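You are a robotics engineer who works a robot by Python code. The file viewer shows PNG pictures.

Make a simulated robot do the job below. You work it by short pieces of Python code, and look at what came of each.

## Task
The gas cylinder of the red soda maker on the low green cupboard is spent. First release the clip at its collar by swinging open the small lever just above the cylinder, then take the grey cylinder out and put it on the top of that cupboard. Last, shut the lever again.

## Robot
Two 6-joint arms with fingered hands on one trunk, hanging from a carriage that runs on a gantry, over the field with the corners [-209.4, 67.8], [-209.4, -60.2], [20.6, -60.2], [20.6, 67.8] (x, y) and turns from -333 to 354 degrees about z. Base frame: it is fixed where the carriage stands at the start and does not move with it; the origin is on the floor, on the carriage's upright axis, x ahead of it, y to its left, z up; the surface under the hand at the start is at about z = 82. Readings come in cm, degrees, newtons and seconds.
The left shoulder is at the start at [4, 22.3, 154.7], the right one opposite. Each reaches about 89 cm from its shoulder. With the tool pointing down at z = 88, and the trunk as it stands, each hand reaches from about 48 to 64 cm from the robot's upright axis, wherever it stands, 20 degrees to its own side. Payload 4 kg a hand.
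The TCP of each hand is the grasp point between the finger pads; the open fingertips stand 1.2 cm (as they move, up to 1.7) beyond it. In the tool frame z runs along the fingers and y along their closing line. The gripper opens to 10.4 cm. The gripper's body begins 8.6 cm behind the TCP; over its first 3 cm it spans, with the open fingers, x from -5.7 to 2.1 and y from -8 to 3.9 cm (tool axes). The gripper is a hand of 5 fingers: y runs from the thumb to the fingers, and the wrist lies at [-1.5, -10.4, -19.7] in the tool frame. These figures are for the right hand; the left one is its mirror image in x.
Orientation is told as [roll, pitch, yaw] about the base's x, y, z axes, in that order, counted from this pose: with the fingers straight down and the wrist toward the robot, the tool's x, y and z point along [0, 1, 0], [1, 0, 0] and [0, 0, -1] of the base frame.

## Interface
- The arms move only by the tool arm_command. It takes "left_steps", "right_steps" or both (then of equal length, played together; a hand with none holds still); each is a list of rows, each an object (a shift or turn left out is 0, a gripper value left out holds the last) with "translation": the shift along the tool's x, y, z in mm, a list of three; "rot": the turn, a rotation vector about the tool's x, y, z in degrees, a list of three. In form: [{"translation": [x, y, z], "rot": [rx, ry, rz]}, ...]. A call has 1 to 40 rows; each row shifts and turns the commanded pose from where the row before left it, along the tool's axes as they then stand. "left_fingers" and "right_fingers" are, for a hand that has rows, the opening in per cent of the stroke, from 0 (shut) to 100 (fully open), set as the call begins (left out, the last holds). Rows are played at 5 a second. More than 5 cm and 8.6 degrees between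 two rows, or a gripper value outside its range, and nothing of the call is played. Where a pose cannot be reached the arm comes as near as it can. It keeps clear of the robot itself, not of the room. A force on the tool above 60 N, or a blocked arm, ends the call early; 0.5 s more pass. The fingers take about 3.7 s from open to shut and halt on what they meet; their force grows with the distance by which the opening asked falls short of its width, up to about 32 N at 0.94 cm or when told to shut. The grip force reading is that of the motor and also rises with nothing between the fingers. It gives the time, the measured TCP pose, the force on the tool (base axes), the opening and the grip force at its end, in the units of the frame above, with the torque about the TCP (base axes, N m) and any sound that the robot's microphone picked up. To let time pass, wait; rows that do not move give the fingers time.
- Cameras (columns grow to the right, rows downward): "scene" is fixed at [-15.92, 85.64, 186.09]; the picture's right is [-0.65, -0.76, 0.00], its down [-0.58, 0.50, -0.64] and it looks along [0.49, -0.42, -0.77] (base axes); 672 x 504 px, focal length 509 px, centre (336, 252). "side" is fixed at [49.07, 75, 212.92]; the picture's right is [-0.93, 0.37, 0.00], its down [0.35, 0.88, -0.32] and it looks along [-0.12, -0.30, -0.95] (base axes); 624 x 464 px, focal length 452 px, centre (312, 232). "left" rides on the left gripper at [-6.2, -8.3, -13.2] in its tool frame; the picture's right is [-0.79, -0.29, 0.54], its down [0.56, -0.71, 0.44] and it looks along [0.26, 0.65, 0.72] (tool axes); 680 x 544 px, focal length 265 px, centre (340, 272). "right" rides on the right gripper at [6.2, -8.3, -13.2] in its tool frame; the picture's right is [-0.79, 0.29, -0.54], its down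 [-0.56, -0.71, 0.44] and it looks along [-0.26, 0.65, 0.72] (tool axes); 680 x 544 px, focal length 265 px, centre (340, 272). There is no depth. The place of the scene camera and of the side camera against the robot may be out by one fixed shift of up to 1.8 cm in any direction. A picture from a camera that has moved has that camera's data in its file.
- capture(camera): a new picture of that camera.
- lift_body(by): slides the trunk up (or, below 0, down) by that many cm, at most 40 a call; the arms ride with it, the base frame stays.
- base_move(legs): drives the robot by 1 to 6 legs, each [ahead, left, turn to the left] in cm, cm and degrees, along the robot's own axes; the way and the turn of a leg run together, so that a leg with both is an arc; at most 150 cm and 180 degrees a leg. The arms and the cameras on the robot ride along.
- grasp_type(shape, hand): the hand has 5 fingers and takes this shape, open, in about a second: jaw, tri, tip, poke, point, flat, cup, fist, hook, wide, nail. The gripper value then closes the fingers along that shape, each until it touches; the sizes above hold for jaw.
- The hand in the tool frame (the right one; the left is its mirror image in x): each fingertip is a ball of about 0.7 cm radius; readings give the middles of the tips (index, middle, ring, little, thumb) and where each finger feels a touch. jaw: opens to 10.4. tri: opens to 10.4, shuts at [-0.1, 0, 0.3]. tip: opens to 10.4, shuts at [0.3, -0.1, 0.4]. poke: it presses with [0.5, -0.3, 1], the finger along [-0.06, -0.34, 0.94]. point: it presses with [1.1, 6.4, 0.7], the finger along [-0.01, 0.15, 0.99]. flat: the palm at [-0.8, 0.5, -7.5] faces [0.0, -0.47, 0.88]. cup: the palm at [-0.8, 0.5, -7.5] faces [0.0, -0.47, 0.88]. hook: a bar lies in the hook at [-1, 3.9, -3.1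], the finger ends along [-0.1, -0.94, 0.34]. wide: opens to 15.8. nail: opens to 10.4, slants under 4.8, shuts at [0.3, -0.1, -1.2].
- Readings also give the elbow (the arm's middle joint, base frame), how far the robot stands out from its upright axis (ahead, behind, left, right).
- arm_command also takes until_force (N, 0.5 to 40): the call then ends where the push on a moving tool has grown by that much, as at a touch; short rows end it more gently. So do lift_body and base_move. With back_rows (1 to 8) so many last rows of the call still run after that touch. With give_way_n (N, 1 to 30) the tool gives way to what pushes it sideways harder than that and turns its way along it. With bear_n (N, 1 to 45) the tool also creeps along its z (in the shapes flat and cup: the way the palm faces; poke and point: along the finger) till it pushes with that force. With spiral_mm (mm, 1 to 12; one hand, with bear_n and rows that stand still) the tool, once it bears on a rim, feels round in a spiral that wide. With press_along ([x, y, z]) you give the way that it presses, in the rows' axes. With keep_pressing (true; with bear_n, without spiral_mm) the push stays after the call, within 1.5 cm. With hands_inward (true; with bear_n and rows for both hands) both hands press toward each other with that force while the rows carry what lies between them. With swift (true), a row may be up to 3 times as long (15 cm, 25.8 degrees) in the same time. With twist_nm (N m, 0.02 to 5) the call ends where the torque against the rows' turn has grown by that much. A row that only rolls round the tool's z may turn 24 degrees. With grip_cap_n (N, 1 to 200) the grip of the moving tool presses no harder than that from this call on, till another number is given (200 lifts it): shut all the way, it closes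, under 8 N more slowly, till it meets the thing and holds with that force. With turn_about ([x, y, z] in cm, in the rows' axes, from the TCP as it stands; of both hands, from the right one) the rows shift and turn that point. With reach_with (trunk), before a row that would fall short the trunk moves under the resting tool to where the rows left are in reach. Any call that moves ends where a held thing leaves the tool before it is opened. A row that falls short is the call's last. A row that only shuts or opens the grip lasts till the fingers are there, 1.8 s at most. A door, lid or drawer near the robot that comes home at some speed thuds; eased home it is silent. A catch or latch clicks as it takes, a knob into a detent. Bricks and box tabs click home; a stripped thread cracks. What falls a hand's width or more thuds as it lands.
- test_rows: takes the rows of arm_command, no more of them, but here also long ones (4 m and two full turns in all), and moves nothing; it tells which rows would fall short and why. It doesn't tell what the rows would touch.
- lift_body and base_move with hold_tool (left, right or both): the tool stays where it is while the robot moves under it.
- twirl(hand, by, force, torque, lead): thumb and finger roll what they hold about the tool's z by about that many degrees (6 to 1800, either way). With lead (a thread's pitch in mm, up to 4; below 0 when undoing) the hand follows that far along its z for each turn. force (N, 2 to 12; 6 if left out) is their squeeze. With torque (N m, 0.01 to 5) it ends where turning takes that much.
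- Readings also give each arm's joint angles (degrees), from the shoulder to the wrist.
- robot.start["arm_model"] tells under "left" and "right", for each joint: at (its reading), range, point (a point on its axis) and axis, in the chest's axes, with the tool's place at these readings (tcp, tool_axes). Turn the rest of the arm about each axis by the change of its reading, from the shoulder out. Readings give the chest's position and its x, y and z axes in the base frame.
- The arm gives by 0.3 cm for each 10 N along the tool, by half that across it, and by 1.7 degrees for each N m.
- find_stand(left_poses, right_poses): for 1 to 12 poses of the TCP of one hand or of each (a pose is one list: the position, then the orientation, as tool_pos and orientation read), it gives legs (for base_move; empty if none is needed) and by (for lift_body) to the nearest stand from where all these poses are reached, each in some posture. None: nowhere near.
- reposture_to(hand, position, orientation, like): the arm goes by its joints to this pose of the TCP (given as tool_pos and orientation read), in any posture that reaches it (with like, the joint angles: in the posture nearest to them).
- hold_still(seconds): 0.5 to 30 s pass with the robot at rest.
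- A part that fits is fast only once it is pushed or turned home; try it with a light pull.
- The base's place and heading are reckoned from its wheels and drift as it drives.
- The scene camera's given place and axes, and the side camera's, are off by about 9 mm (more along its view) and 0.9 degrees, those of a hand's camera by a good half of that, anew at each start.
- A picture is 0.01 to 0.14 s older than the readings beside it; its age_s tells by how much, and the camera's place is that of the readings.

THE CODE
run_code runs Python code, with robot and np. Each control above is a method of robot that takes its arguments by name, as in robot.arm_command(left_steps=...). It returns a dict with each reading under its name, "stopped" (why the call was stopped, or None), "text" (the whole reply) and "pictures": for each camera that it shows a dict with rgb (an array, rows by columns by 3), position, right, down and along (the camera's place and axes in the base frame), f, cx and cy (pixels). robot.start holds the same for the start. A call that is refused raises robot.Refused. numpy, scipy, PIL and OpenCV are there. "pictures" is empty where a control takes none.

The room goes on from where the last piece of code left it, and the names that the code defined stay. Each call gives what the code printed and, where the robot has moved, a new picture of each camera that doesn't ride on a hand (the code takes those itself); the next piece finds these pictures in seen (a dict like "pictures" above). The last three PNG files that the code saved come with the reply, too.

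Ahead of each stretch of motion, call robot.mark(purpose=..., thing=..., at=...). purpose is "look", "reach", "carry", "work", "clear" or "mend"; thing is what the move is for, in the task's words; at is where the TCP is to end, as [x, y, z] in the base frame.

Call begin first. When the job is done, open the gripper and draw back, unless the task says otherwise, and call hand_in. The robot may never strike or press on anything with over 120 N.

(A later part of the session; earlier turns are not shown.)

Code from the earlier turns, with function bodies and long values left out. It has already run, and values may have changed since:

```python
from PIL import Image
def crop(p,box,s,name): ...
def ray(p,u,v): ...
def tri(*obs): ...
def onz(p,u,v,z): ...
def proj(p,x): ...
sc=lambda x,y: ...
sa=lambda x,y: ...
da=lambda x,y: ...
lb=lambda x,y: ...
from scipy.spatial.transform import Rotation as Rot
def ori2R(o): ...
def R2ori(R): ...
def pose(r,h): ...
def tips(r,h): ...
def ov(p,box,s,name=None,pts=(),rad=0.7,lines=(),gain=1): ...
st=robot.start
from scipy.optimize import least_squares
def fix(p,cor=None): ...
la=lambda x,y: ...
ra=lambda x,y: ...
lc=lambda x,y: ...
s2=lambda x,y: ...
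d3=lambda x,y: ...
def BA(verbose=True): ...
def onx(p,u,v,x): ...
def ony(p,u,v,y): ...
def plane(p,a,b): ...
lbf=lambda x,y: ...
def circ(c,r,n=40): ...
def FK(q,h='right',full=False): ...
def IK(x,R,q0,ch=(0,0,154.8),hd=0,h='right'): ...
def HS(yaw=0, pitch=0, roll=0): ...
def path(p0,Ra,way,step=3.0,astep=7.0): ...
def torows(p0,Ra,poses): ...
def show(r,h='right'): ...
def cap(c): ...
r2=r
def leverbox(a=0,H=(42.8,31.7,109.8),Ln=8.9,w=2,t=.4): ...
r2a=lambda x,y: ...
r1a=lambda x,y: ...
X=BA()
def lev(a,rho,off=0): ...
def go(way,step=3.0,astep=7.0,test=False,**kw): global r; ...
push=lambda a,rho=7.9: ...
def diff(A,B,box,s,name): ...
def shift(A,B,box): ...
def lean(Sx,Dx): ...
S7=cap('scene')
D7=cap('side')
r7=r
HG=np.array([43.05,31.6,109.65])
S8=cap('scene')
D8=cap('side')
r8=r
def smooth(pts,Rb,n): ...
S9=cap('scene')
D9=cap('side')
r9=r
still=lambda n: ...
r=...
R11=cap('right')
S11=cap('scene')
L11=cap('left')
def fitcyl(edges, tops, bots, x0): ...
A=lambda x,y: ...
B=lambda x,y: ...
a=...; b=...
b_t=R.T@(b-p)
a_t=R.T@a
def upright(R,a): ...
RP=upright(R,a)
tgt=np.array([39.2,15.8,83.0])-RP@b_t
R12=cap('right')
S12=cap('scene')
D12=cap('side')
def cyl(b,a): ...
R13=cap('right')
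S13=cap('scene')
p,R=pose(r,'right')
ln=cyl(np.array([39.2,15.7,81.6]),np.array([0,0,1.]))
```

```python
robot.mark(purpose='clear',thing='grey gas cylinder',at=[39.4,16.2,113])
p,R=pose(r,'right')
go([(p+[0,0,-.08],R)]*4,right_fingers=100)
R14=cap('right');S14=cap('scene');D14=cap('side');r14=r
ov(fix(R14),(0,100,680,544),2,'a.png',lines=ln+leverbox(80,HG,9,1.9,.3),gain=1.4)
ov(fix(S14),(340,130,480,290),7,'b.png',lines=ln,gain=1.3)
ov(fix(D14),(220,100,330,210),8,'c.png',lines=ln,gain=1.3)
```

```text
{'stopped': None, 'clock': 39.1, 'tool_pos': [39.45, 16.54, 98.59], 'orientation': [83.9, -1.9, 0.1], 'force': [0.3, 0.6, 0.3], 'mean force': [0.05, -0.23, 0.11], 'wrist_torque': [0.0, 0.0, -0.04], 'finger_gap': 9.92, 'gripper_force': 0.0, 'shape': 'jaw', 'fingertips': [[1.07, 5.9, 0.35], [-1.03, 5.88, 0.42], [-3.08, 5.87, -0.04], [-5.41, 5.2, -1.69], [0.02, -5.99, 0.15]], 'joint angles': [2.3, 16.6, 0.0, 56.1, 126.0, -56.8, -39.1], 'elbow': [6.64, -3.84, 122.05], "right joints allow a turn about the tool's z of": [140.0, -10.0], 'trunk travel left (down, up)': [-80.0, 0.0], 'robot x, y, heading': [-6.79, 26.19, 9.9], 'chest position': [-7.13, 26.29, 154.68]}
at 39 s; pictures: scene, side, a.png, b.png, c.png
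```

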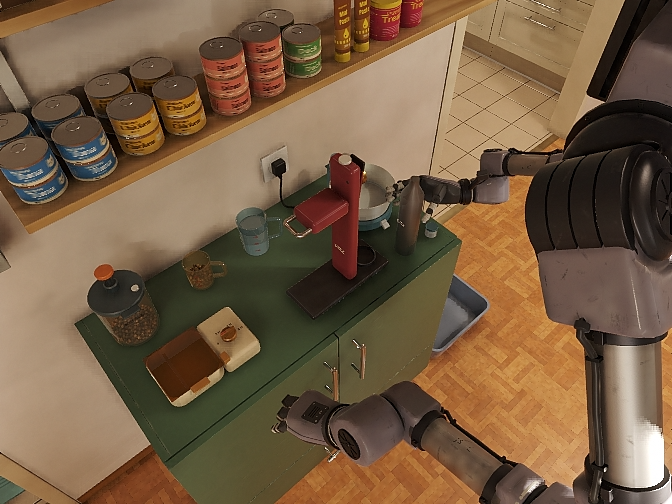

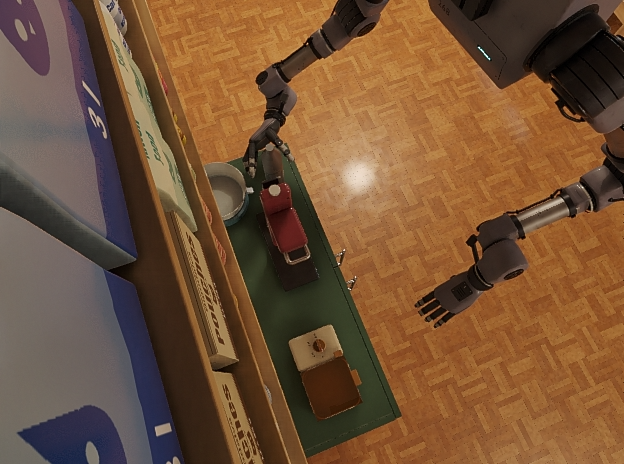

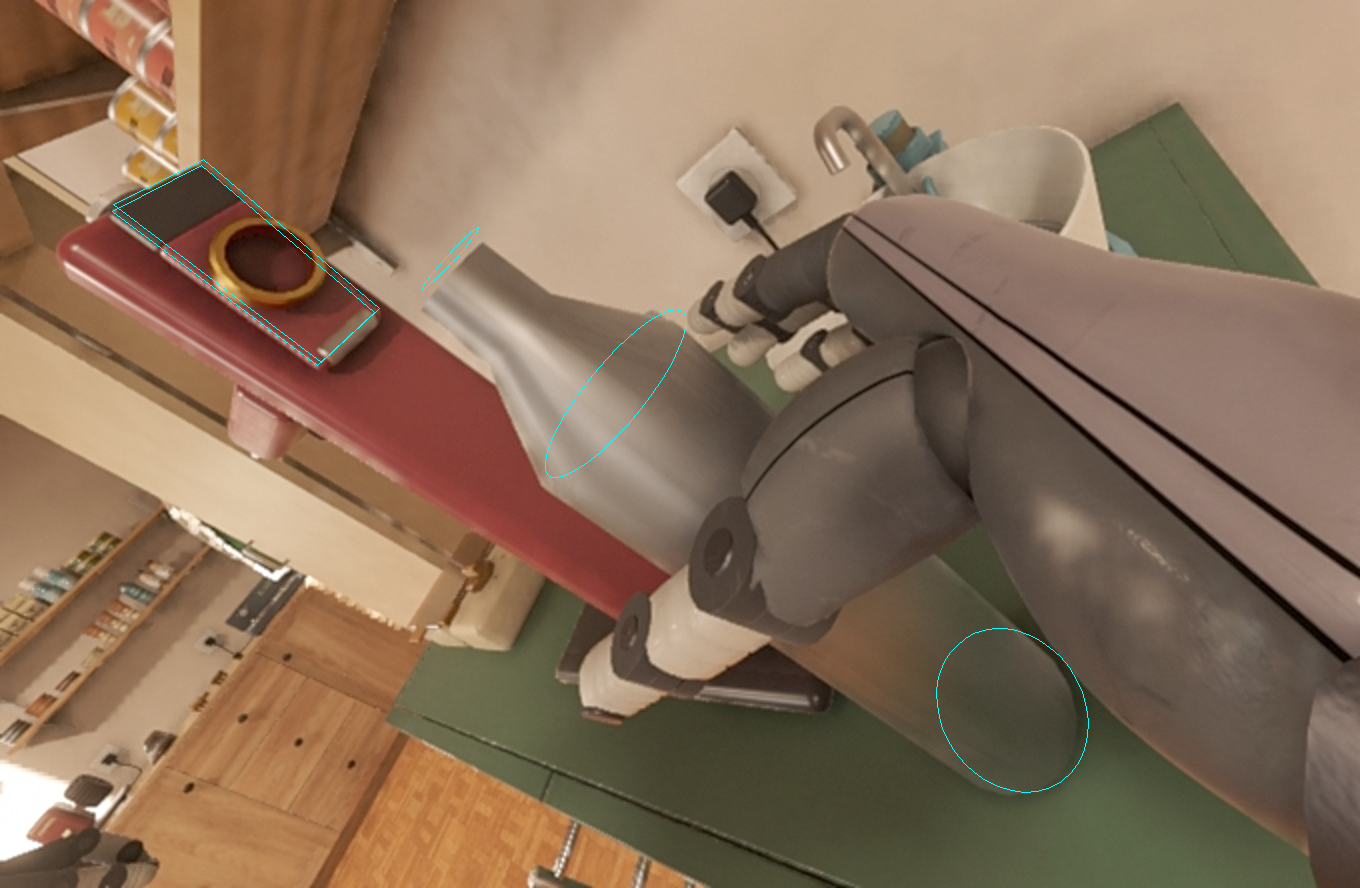

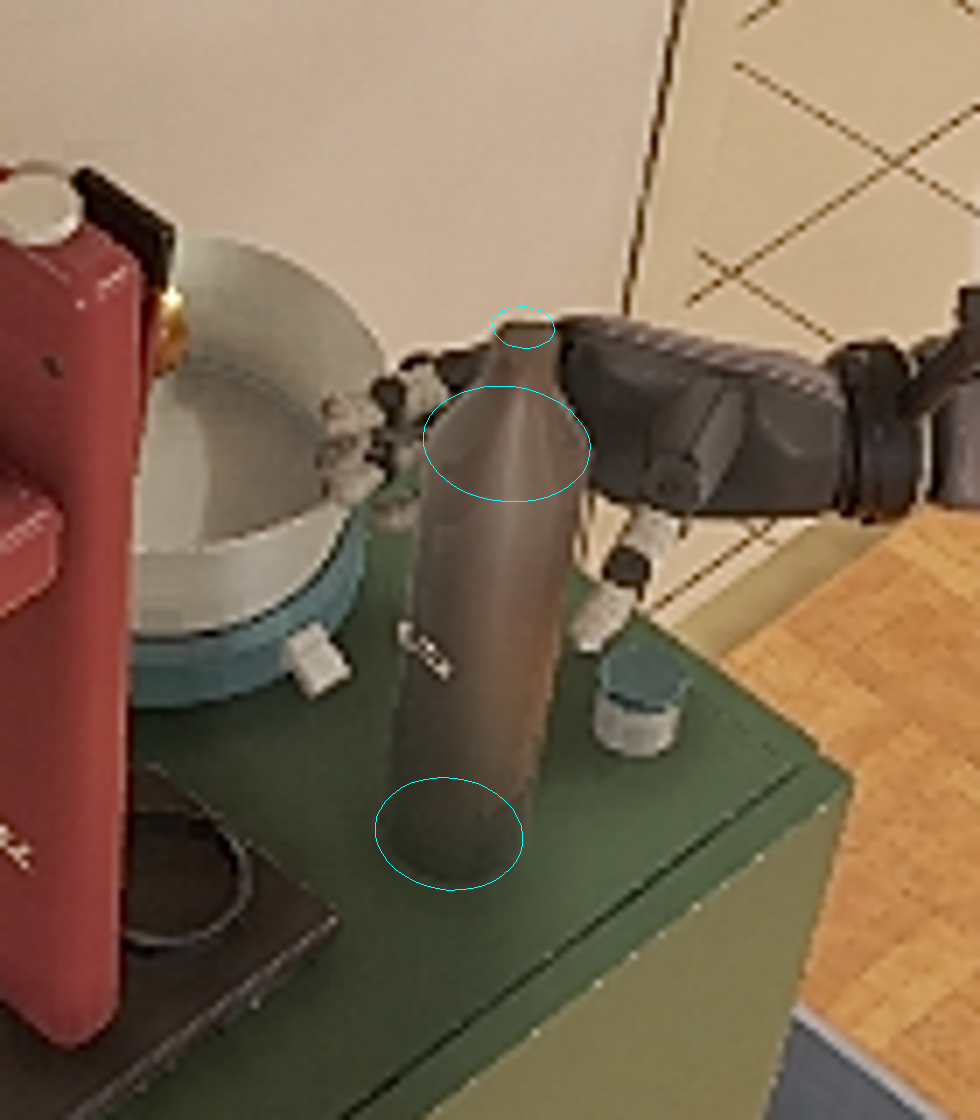

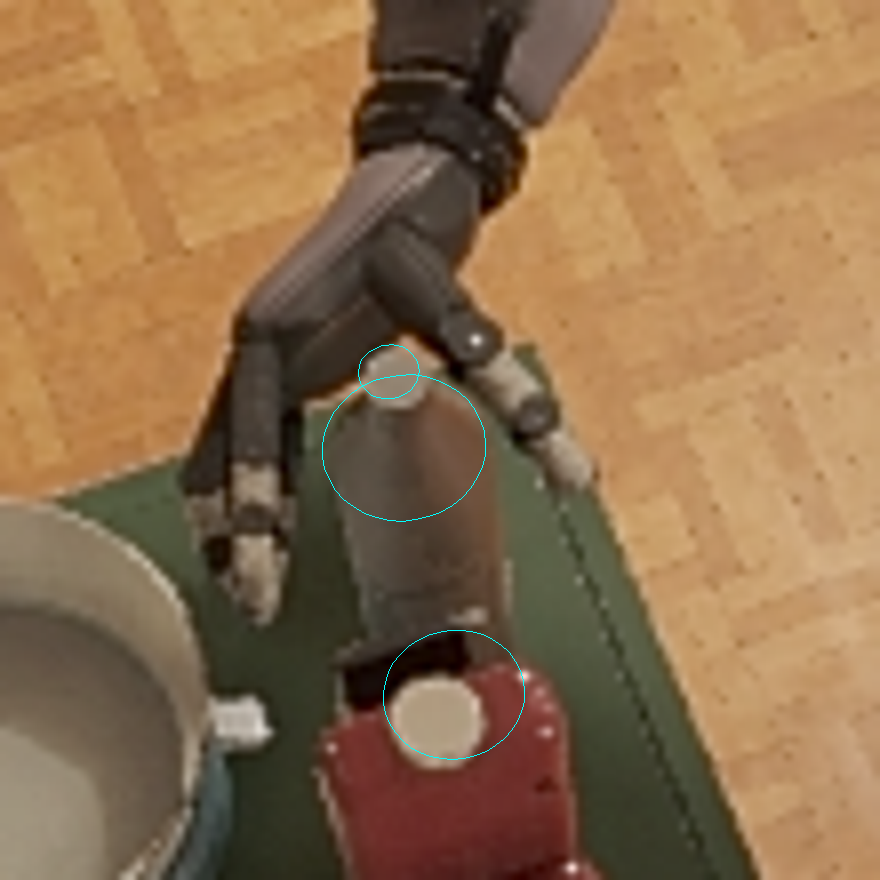

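```python
ch=np.array(r['chest position']);hd=9.9
BT=np.array([.54,-.06,.35])
for yw,pt,rl in[(0,45,0),(15,45,0),(15,50,0),(15,50,15),(15,50,-15)]:
    RC=Rot.from_euler('x',-pt,degrees=True).as_matrix()@HS(yw,0,rl);q=np.array(r['right_joint angles']);print(yw,pt,rl,R2ori(RC))
    for x in ([40.5,19,118],[43.05,31.3,120],lev(80,9,1.2),lev(45,8,1),lev(0,8,1)):
        q,e=IK(np.array(x)-RC@BT,RC,q,ch,hd);print('   ',q.round(0),round(e,2))
```

```text
0 45 0 [45.  0.  0.]
    [ -7.   4.   0. 127.  31. -71.  31.] 0.0
    [  4. -23.   0. 117.  13. -77.  19.] 0.95
    [  3. -23.   0. 116.  12. -75.  18.] 0.7
    [ -1. -14.   0. 117.  19. -71.  21.] 0.0
    [ -4.  -6.   0. 111.  27. -62.  20.] 0.0
15 45 0 [ 45.99 -10.55 -10.73]
    [-14.  -7.   0. 129.  19. -55.  25.] 0.0
    [ -4. -23.   0. 119.  16. -60.  14.] 3.4
    [ -4. -23.   0. 118.  16. -58.  13.] 3.12
    [ -9. -23.   0. 119.  11. -53.  14.] 0.1
    [-11. -13.   0. 112.  19. -44.  16.] 0.0
15 50 0 [ 40.98 -11.44  -9.77]
    [-13. -11.   0. 130.  13. -59.  21.] 0.0
    [ -2. -23.   0. 119.  14. -63.  12.] 4.16
    [ -3. -23.   0. 118.  14. -60.  11.] 3.89
    [ -7. -23.   0. 119.   9. -55.  12.] 0.87
    [-10. -16.   0. 113.  13. -46.  14.] 0.0
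15 50 15 [ 42.25  -1.44 -21.04]
    [-11. -19.   0. 129.   0. -65.  32.] 0.0
    [  0. -23.   0. 118.   7. -68.  29.] 5.77
    [ -1. -23.   0. 117.   7. -66.  28.] 5.51
    [ -5. -23.   0. 118.   2. -60.  29.] 2.48
    [ -9. -22.   0. 112.  -2. -50.  31.] 0.0
15 50 -15 [ 37.59 -20.97   2.31]
    [-14.  -2.   0. 129.  28. -53.   9.] 0.0
    [ -3. -23.   0. 120.  21. -60.  -4.] 2.32
    [ -4. -23.   0. 119.  21. -58.  -5.] 2.04
    [ -8. -19.   0. 119.  20. -53.  -3.] 0.0
    [-10. -10.   0. 113.  29. -44.  -3.] 0.0
at 39 s; pictures: none, as the robot has not moved
```

```python
for yw,pt,rl in[(0,45,-15),(0,45,-25),(0,48,-30),(-8,45,-15),(5,45,-35)]:
    RC=Rot.from_euler('x',-pt,degrees=True).as_matrix()@HS(yw,0,rl);q=np.array(r['right_joint angles']);print(yw,pt,rl,R2ori(RC),'finger',RC@[-.06,-.34,.94])
    for x in ([40.5,19,118],[43.05,31.3,120],lev(80,9,1.2),lev(45,8,1),lev(0,8,1)):
        q,e=IK(np.array(x)-RC@BT,RC,q,ch,hd);print('   ',q.round(0),round(e,2))
    print('   parts',[(RC@(np.array(v)-BT)).round(1).tolist() for v in[(-5.8,2,-4),(-5.7,-4,-9),(-1,2,-2.5),(-1,-1,-1.9),(-2,-5,-6)]])
```

```text
0 45 -15 [ 44.01 -10.55  10.73] finger [-0.31  0.56 -0.77]
    [ -8.  11.   0. 125.  45. -62.  17.] 0.0
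    [  2. -20.   0. 118.  22. -73.   6.] 0.0
    [  2. -19.   0. 116.  24. -71.   5.] 0.0
    [ -1.  -8.   0. 116.  33. -66.   7.] 0.0
    [ -4.  -0.   0. 109.  42. -57.   4.] 0.0
   parts [[3.6, -7.0, -0.9], [-2.2, -11.6, 1.6], [2.4, -2.7, 1.3], [-0.5, -2.8, 0.4], [-4.1, -7.1, 1.9]]
0 45 -25 [ 42.19 -17.39  18.25] finger [-0.28  0.52 -0.8 ]
    [ -8.  15.   0. 123.  55. -58.   6.] 0.0
    [  3. -15.   0. 117.  32. -72.  -3.] 0.0
    [  2. -14.   0. 116.  34. -70.  -4.] 0.0
    [ -1.  -3.   0. 114.  43. -64.  -3.] 0.0
    [ -3.   4.   0. 107.  53. -56.  -9.] 0.0
   parts [[4.5, -6.5, -0.4], [-0.9, -11.8, 1.4], [2.5, -2.4, 1.6], [-0.2, -2.9, 0.3], [-3.4, -7.6, 1.4]]
0 48 -30 [ 37.95 -19.55  23.22] finger [-0.26  0.46 -0.85]
    [ -7.  16.   0. 123.  56. -59.   1.] 0.0
    [  4. -15.   0. 117.  33. -73.  -8.] 0.0
    [  3. -14.   0. 115.  34. -72.  -9.] 0.0
    [  0.  -3.   0. 114.  44. -66.  -8.] 0.0
    [ -2.   4.   0. 107.  53. -58. -14.] 0.0
   parts [[5.0, -6.2, 0.2], [-0.3, -11.7, 2.0], [2.6, -2.1, 1.9], [-0.0, -2.8, 0.5], [-3.0, -7.7, 1.6]]
-8 45 -15 [45.34 -5.05 16.21] finger [-0.44  0.52 -0.73]
    [ -3.  15.   0. 122.  52. -69.  19.] 0.0
    [  7. -15.   0. 115.  28. -81.  10.] 0.0
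    [  6. -15.   0. 114.  29. -79.   9.] 0.0
    [  3.  -4.   0. 113.  38. -74.  10.] 0.0
    [  1.   3.   0. 106.  47. -65.   5.] 0.0
   parts [[4.2, -6.6, -1.3], [-0.9, -11.7, 1.8], [2.8, -2.4, 1.1], [-0.2, -2.8, 0.4], [-3.2, -7.5, 2.2]]
5 45 -35 [ 37.67 -27.13  23.52] finger [-0.16  0.5  -0.85]
    [ -9.  18.   0. 122.  63. -51.  -8.] 0.0
    [  1. -13.   0. 117.  40. -66. -14.] 0.0
    [  0. -12.   0. 116.  41. -64. -16.] 0.0
    [ -2.  -1.   0. 114.  51. -59. -16.] 0.0
    [ -4.   6.   0. 106.  62. -51. -23.] 0.0
   parts [[4.9, -6.2, 0.6], [-0.5, -11.8, 1.4], [2.3, -2.2, 2.1], [-0.1, -2.9, 0.3], [-3.1, -7.8, 0.8]]
at 39 s; pictures: none, as the robot has not moved
```

```python
RC=HS(0,45,-25)
way=smooth([[39.45,16.2,106],[39.8,17,113],[42,23.5,120]],RC,14)
go(way+[(np.array(x)-RC@BT,RC) for x in([43.05,31.3,120],lev(80,9,1.2),lev(45,8,1),lev(0,8,1))],test=True)
go(way)
robot.mark(purpose='reach',thing='small lever of the soda maker',at=(lev(80,9,1.3)-RC@BT).round(1).tolist())
r=robot.grasp_type(shape='poke',hand='right');show(r)
R15=cap('right');S15=cap('scene');D15=cap('side');r15=r
ov(fix(R15),(150,180,500,520),3,'a.png',tips(r,'right'),lines=leverbox(80,HG,9,1.9,.3),gain=1.4)
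ov(fix(S15),(320,80,480,270),6,'b.png',tips(r,'right'),gain=1.3)
ov(fix(D15),(220,100,330,210),8,'c.png',tips(r,'right'),gain=1.3)
```

```text
right hand would fall short: row 17 (row 17: the arm would meet the robot's body; short by 1.6 cm and 0.0 degrees; another posture of the arm reaches the last pose; with reach_with the robot looks for a place from which the rows are in reach)
right fingertips at the last pose, as now bent (base fram
{'stopped': None, 'clock': 42.9, 'tool_pos': [41.84, 23.45, 120.03], 'orientation': [42.2, -17.8, 17.9], 'force': [-0.1, 0.9, -0.1], 'wrist_torque': [-0.02, 0.01, 0.02], 'finger_gap': 9.92, 'gripper_force': 0.0, 'shape': 'jaw', 'fingertips': [[1.07, 5.9, 0.35], [-1.03, 5.88, 0.42], [-3.08, 5.87, -0.04], [-5.41, 5.2, -1.69], [0.02, -5.99, 0.15]], 'joint angles': [-2.8, 1.9, 0.0, 123.5, 44.9, -66.8, 4.7], 'elbow': [2.16, 4.35, 120.16], "right joints allow a turn about the tool's z of": [20.0, -110.0], 'trunk travel left (down, up)': [-80.0, 0.0], 'robot x, y, heading': [-6.79, 26.19, 9.9], 'chest position': [-7.13, 26.29, 154.68]}
{'stopped': None, 'clock': 44.5, 'tool_pos': [41.83, 23.44, 120.03], 'orientation': [42.2, -17.8, 17.9], 'force': [-0.4, 0.9, -0.5], 'wrist_torque': [0.0, -0.01, -0.01], 'finger_gap': 0.0, 'gripper_force': 0.1, 'shape': 'poke', 'fingertips': [[0.45, -0.39, 0.2], [-1.05, -0.32, -4.46], [-2.59, -0.66, -4.89], [-4.12, -0.88, -5.69], [1.45, 0.19, -3.51]], 'joint angles': [-2.8, 1.9, 0.0, 123.5, 44.9, -66.8, 4.7], 'elbow': [2.16, 4.35, 120.16], 'trunk travel left (down, up)': [-80.0, 0.0], 'robot x, y, heading': [-6.79, 26.19, 9.9], 'chest position': [-7.13, 26.29, 154.68]}
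at 45 s; pictures: scene, side, a.png, b.png, c.png
```

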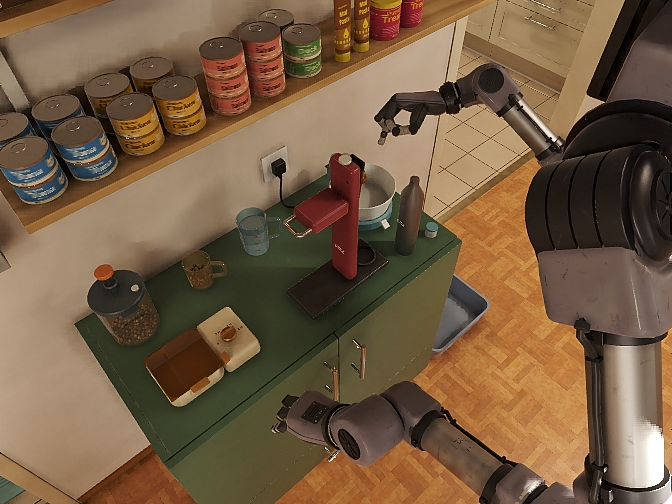

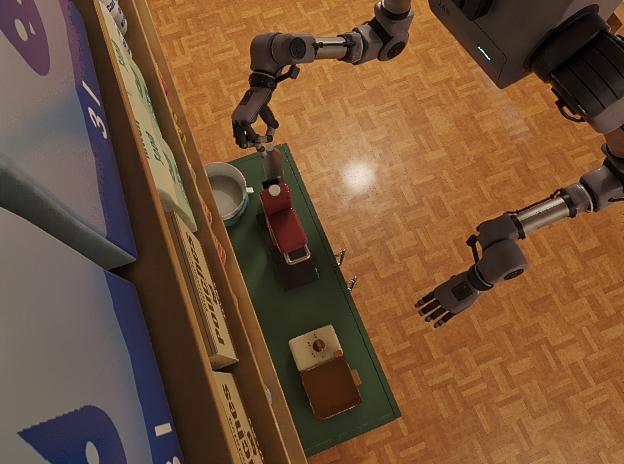

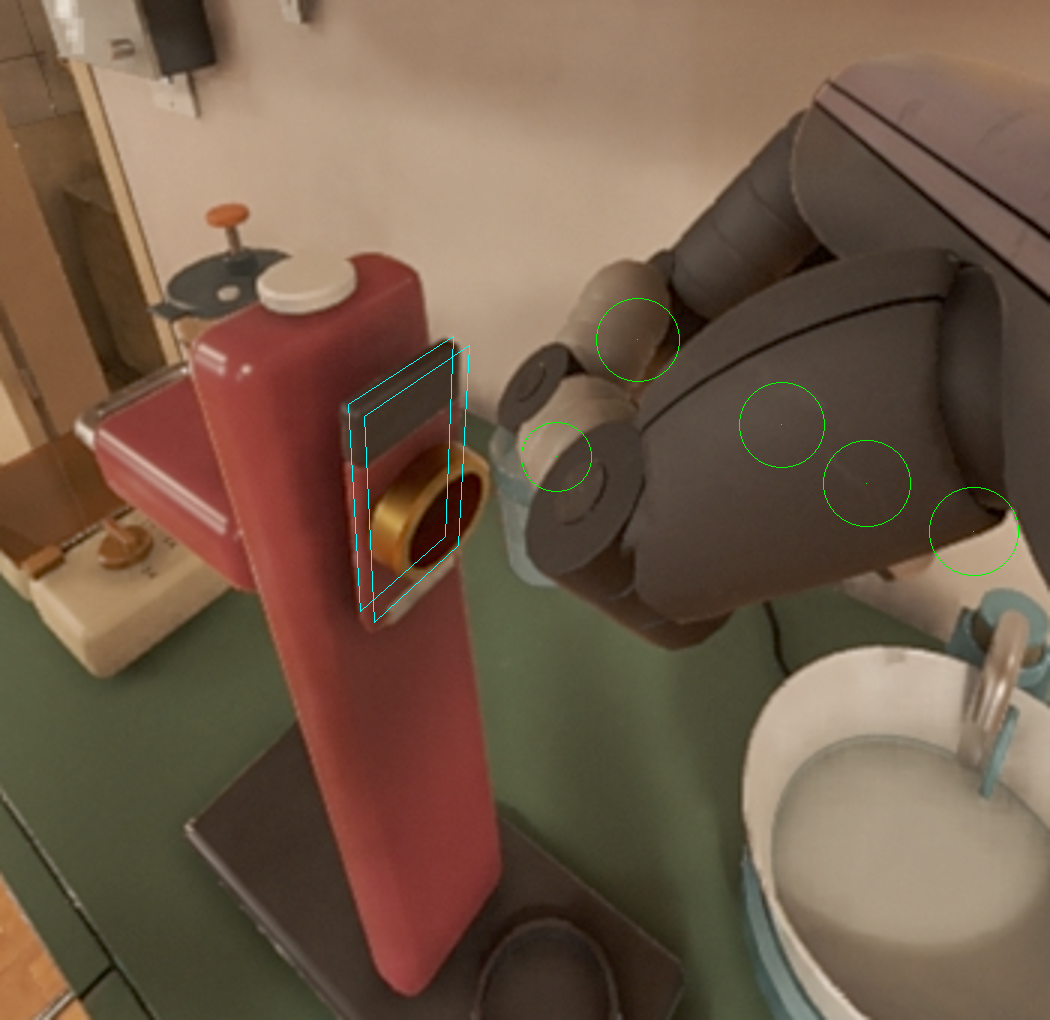

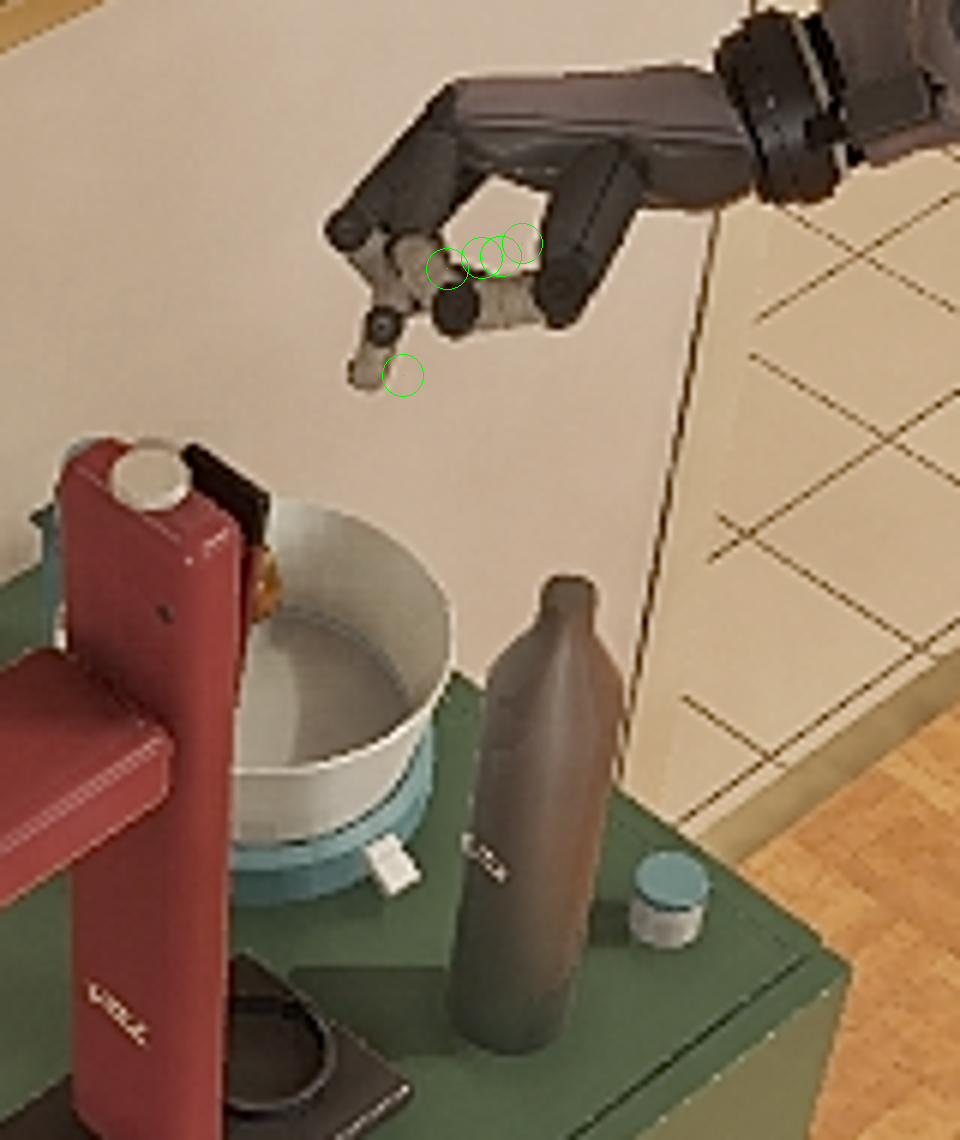

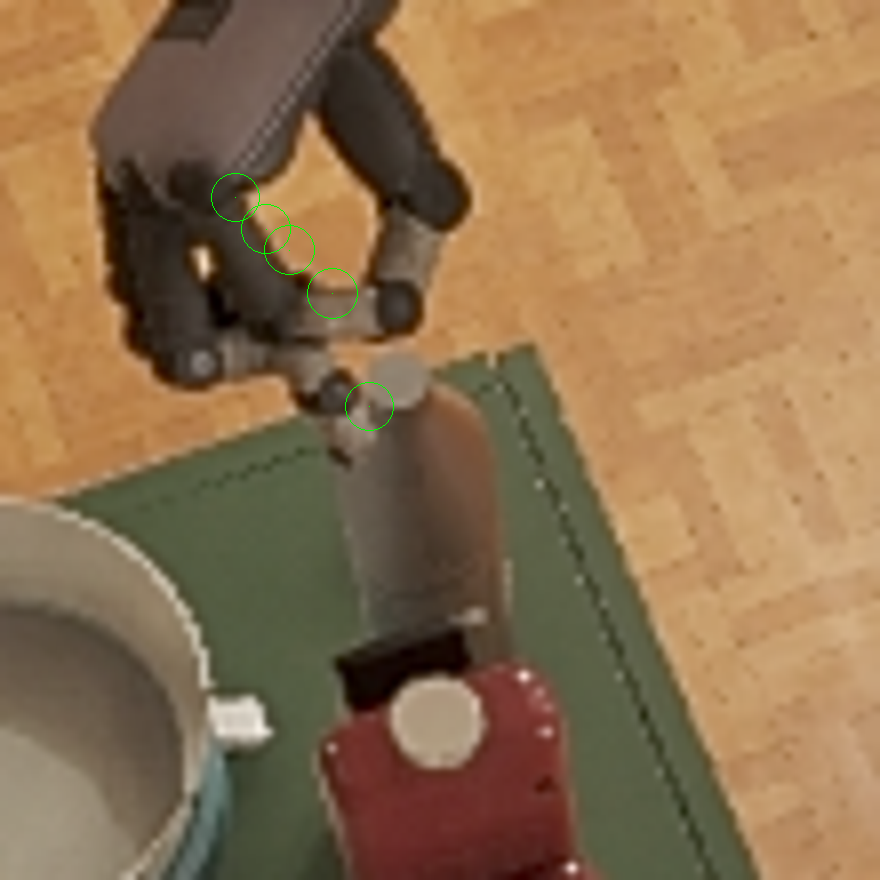

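```python
rr=robot.capture(camera='scene');print({k:v for k,v in rr.items() if k not in('pictures','text')})
S15b=cap('scene');D15b=cap('side');R15b=cap('right')
x,e=tri((fix(S15),320+368/6,80+368/6),(fix(D15),220+357/8,100+437/8));print(x,e,tips(r,'right')[0])
x2,e=tri((fix(S15),320+418/6,80+258/6),(fix(D15),220+325/8,100+315/8));print(x2,e,tips(r,'right')[4])
print('DIP',tri((fix(S15),320+383/6,80+325/6),(fix(D15),220+330/8,100+392/8)),'PIP',tri((fix(S15),320+348/6,80+228/6),(fix(D15),220+283/8,100+320/8)))
ov(fix(S15b),(350,85,440,160),10,'a.png',tips(r,'right')[[0,4]],gain=1.5)
ov(fix(D15b),(225,95,305,200),10,'b.png',tips(r,'right')[[0,4]],gain=1.5)
ov(fix(R15b),(0,0,680,544),2,'c.png',[X[n] for n in('bf-','bf+','tab','button','cornL','plug','cornFar','gap')],rad=.3,gain=1.4)
```

```text
{'stopped': None, 'taken': ''}
[ 42.   24.8 120.5] [0.01, 0.01] [ 41.29  23.76 120.06]
[ 41.8  22.9 124.2] [0.0, 0.0] [ 41.36  21.94 123.49]
DIP (array([ 42.3,  23.8, 121.6]), [0.02, 0.02]) PIP (array([ 43.3,  24.1, 125.6]), [0.61, 0.61])
at 45 s; pictures: a.png, b.png, c.png
```

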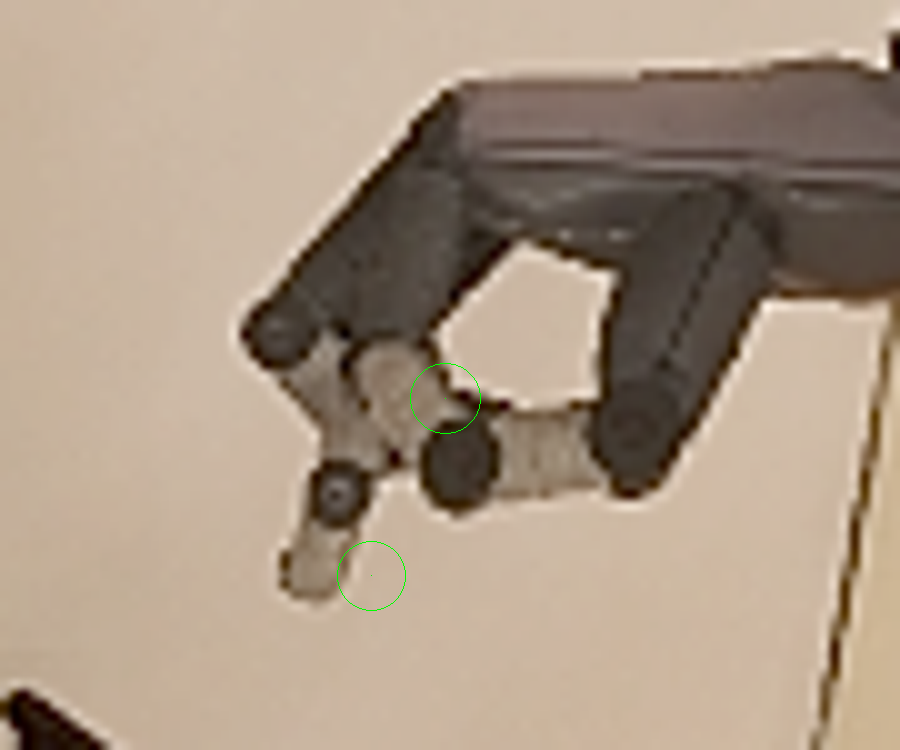

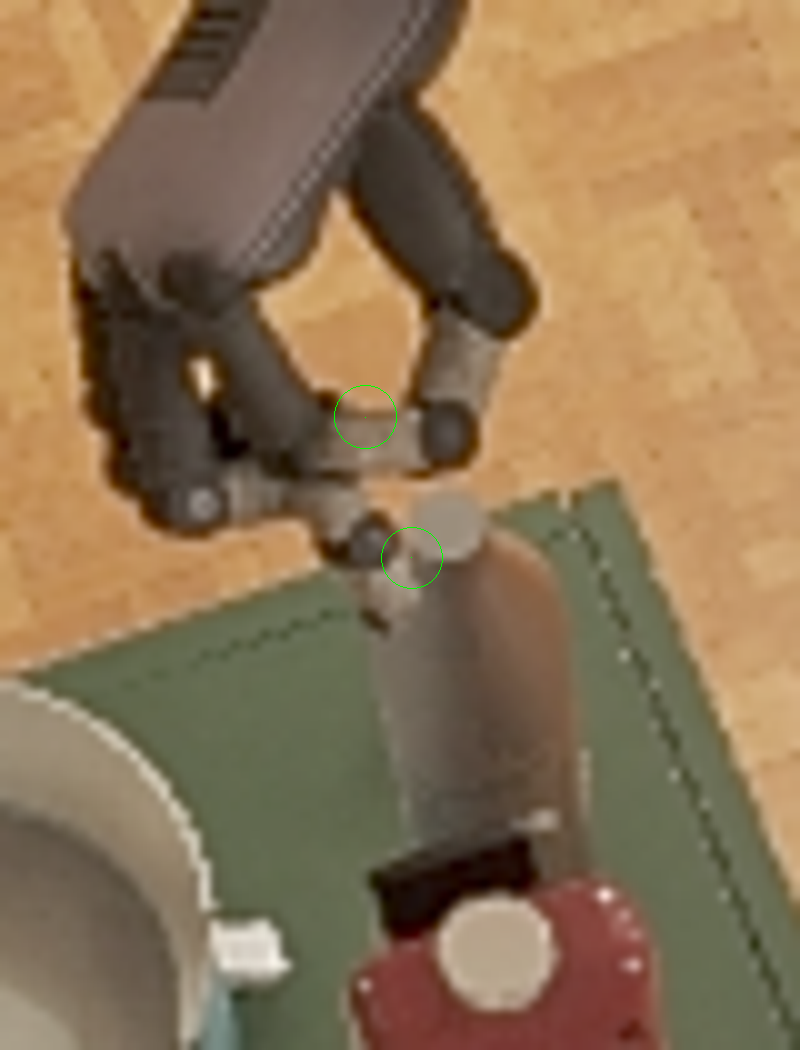

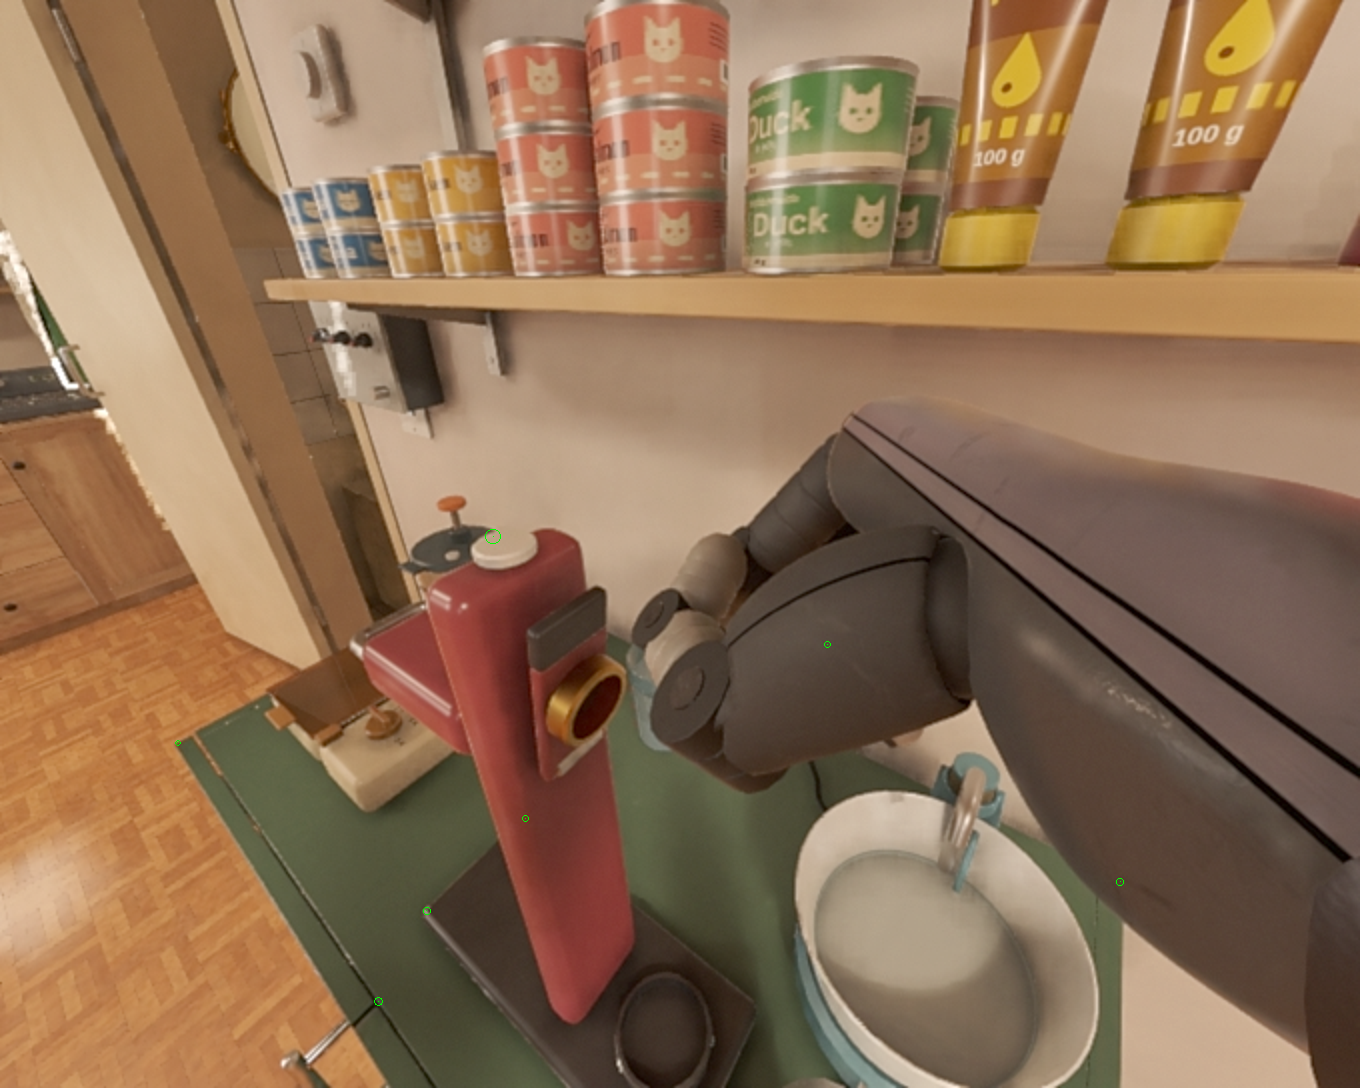

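```python
p,R=pose(r,'right');print(p+R@[6.2,-8.3,-13.2],R15['position'],R15b['position'],R@[-.26,.65,.72],R15b['along'],S15b['position'],D15b['position'])
im=Image.new('RGB',(1500,1000))
for i,(rx,Sx,Dx) in enumerate([(r8,S8,D8),(r7,S7,D7),(r9,S9,D9)]):
    t=tips(rx,'right')[[0,4]]
    for j,c in enumerate((Sx,Dx)):
        u=proj(fix(c),t.mean(0)).astype(int);im.paste(ov(fix(c),(u[0]-31,u[1]-31,u[0]+31,u[1]+31),8,None,t,gain=1.5),(500*i,500*j))
im.save('a.png')
for rx in(st,r2,r7,r8,r9,r14,r15):
    x,Rk=FK(rx['right_joint angles']);C=np.array(rx['chest axes']).T
    print(C@x+rx['chest position']-rx['right_tool_pos'],rx['right_joint angles'])
```

```text
[ 31.57  15.63 130.77] [ 31.6   15.46 130.64] [ 31.6   15.46 130.64] [ 0.71  0.53 -0.48] [ 0.7   0.53 -0.47] [-15.92  85.64 186.09] [ 49.07  75.   212.92]
[-0.09  0.1   0.11] [53.2, -23.5, 0.0, 4.5, 132.3, 31.1, -129.8]
[ 0.1  -0.07  0.16] [-12.0, 28.8, 0.0, 105.3, 89.4, -37.4, 11.7]
[-0.04 -0.    0.15] [-5.6, 9.8, 0.0, 97.0, 88.7, -42.1, 4.1]
[-0.   -0.08  0.17] [-5.2, -1.1, 0.0, 107.2, 67.9, -46.6, 18.3]
[ 0.07 -0.12  0.07] [8.1, 13.0, 0.0, 52.2, 125.2, -57.5, -34.5]
[-0.04 -0.14 -0.14] [2.3, 16.6, 0.0, 56.1, 126.0, -56.8, -39.1]
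[-0.1  -0.04 -0.11] [-2.8, 1.9, 0.0, 123.5, 44.9, -66.8, 4.7]
at 45 s; pictures: a.png
```

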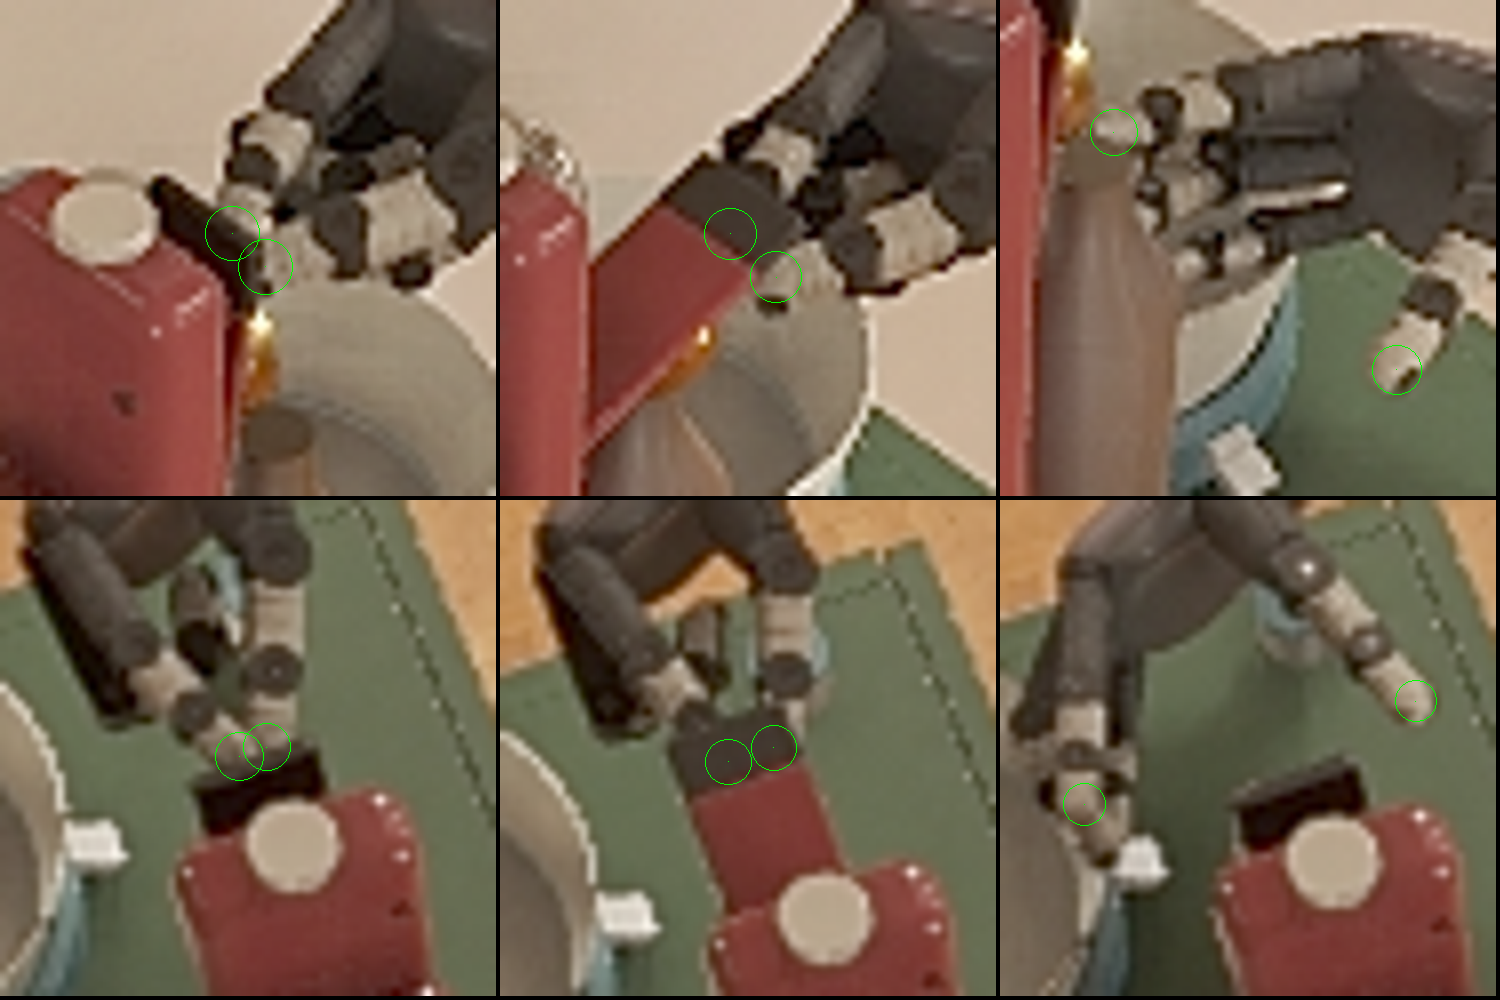

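```python
BT=np.array([.5,-.25,.3])
def sweep(RC):
    pts=[[43.05,28.8,120.4],[43.05,30.4,120.3],[43.05,31.3,119.7],[43.05,31.45,118.7]]
    for a in np.arange(78,-1,-6): pts.append(lev(a,np.interp(a,[45,80],[8,8.8]),1.05))
    return [(np.array(x)-RC@BT,RC) for x in pts]
for v in[(0,45,-25),(0,45,-33),(-5,45,-28),(-5,42,-33)]:
    print(v);go(sweep(HS(*v)),test=True)
```

```text
(0, 45, -25)
right hand would fall short: row 3, 4, 5 (row 3: the arm would meet the robot's body; short by 0.7 cm and 0.0 degrees; another posture of the arm reaches the last pose; with reach_with the robot looks for a place from which the rows are in reach)
right fingertips at the last pose, as now bent (base 
(0, 45, -33)
every row is in reach
right fingertips at the last pose, as now bent (base frame): [[42.9, 23.6, 110.7], [43.8, 19.4, 113.2], [44.4, 18.0, 112.4], [45.1, 16.4, 111.9], [42.9, 21.8, 114.1]]
(-5, 45, -28)
every row is in reach
right fingertips at the last pose, as now bent (base frame): [[42.9, 23.6, 110.7], [44.1, 19.4, 113.1], [44.6, 18.0, 112.3], [45.3, 16.5, 111.8], [43.1, 21.8, 114.1]]
(-5, 42, -33)
every row is in reach
right fingertips at the last pose, as now bent (base frame): [[42.9, 23.5, 110.7], [44.2, 19.3, 112.9], [44.9, 18.0, 112.1], [45.7, 16.6, 111.5], [43.1, 21.6, 114.0]]
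at 45 s; pictures: scene, side
```

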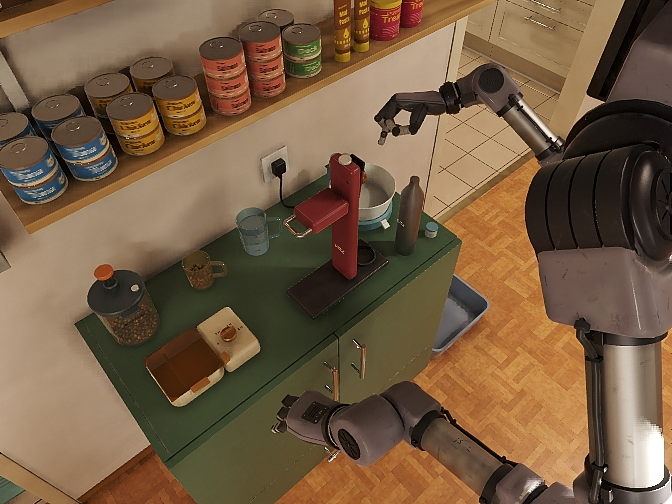

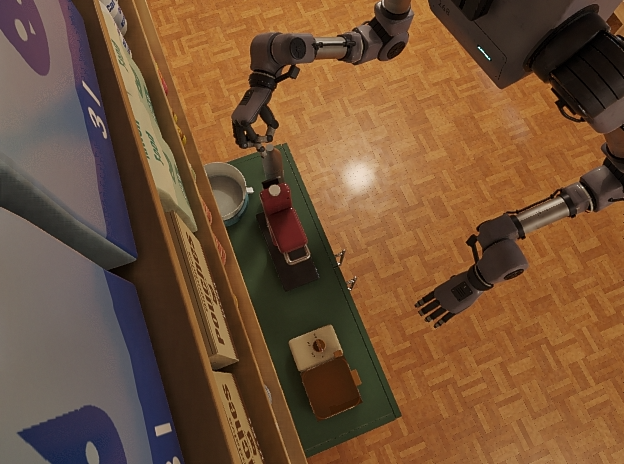

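```python
RC=HS(-2,45,-34)
go(smooth([np.array([43.05,29.9,120.3])-RC@BT],RC,6))
R16=cap('right');S16=cap('scene');D16=cap('side');r16=r
print(tips(r,'right')[0])
ov(fix(R16),(150,180,500,520),3,'a.png',tips(r,'right')[[0,4]],lines=leverbox(80,HG,9,1.9,.3),gain=1.4)
ov(fix(S16),(320,100,410,190),10,'b.png',tips(r,'right')[[0,4]],gain=1.5)
ov(fix(D16),(230,125,310,210),10,'c.png',tips(r,'right')[[0,4]],gain=1.5)
```

```text
{'stopped': None, 'clock': 46.2, 'tool_pos': [43.58, 29.61, 120.14], 'orientation': [39.7, -23.3, 28.0], 'force': [0.3, 0.0, -0.4], 'wrist_torque': [-0.01, 0.01, 0.01], 'finger_gap': 0.0, 'gripper_force': 0.1, 'shape': 'poke', 'fingertips': [[0.43, -0.04, 0.36], [-0.99, -0.48, -4.74], [-2.6, -0.69, -5.49], [-4.14, -0.96, -6.19], [0.53, -0.28, -4.06]], 'joint angles': [4.3, -6.8, 0.0, 115.4, 46.2, -71.2, -9.7], 'elbow': [5.29, 9.93, 120.99], "right joints allow a turn about the tool's z of": [10.0, -100.0], 'trunk travel left (down, up)': [-80.0, 0.0], 'robot x, y, heading': [-6.79, 26.19, 9.8], 'chest position': [-7.13, 26.28, 154.68]}
[ 43.29  30.09 120.12]
at 46 s; pictures: scene, side, a.png, b.png, c.png
```

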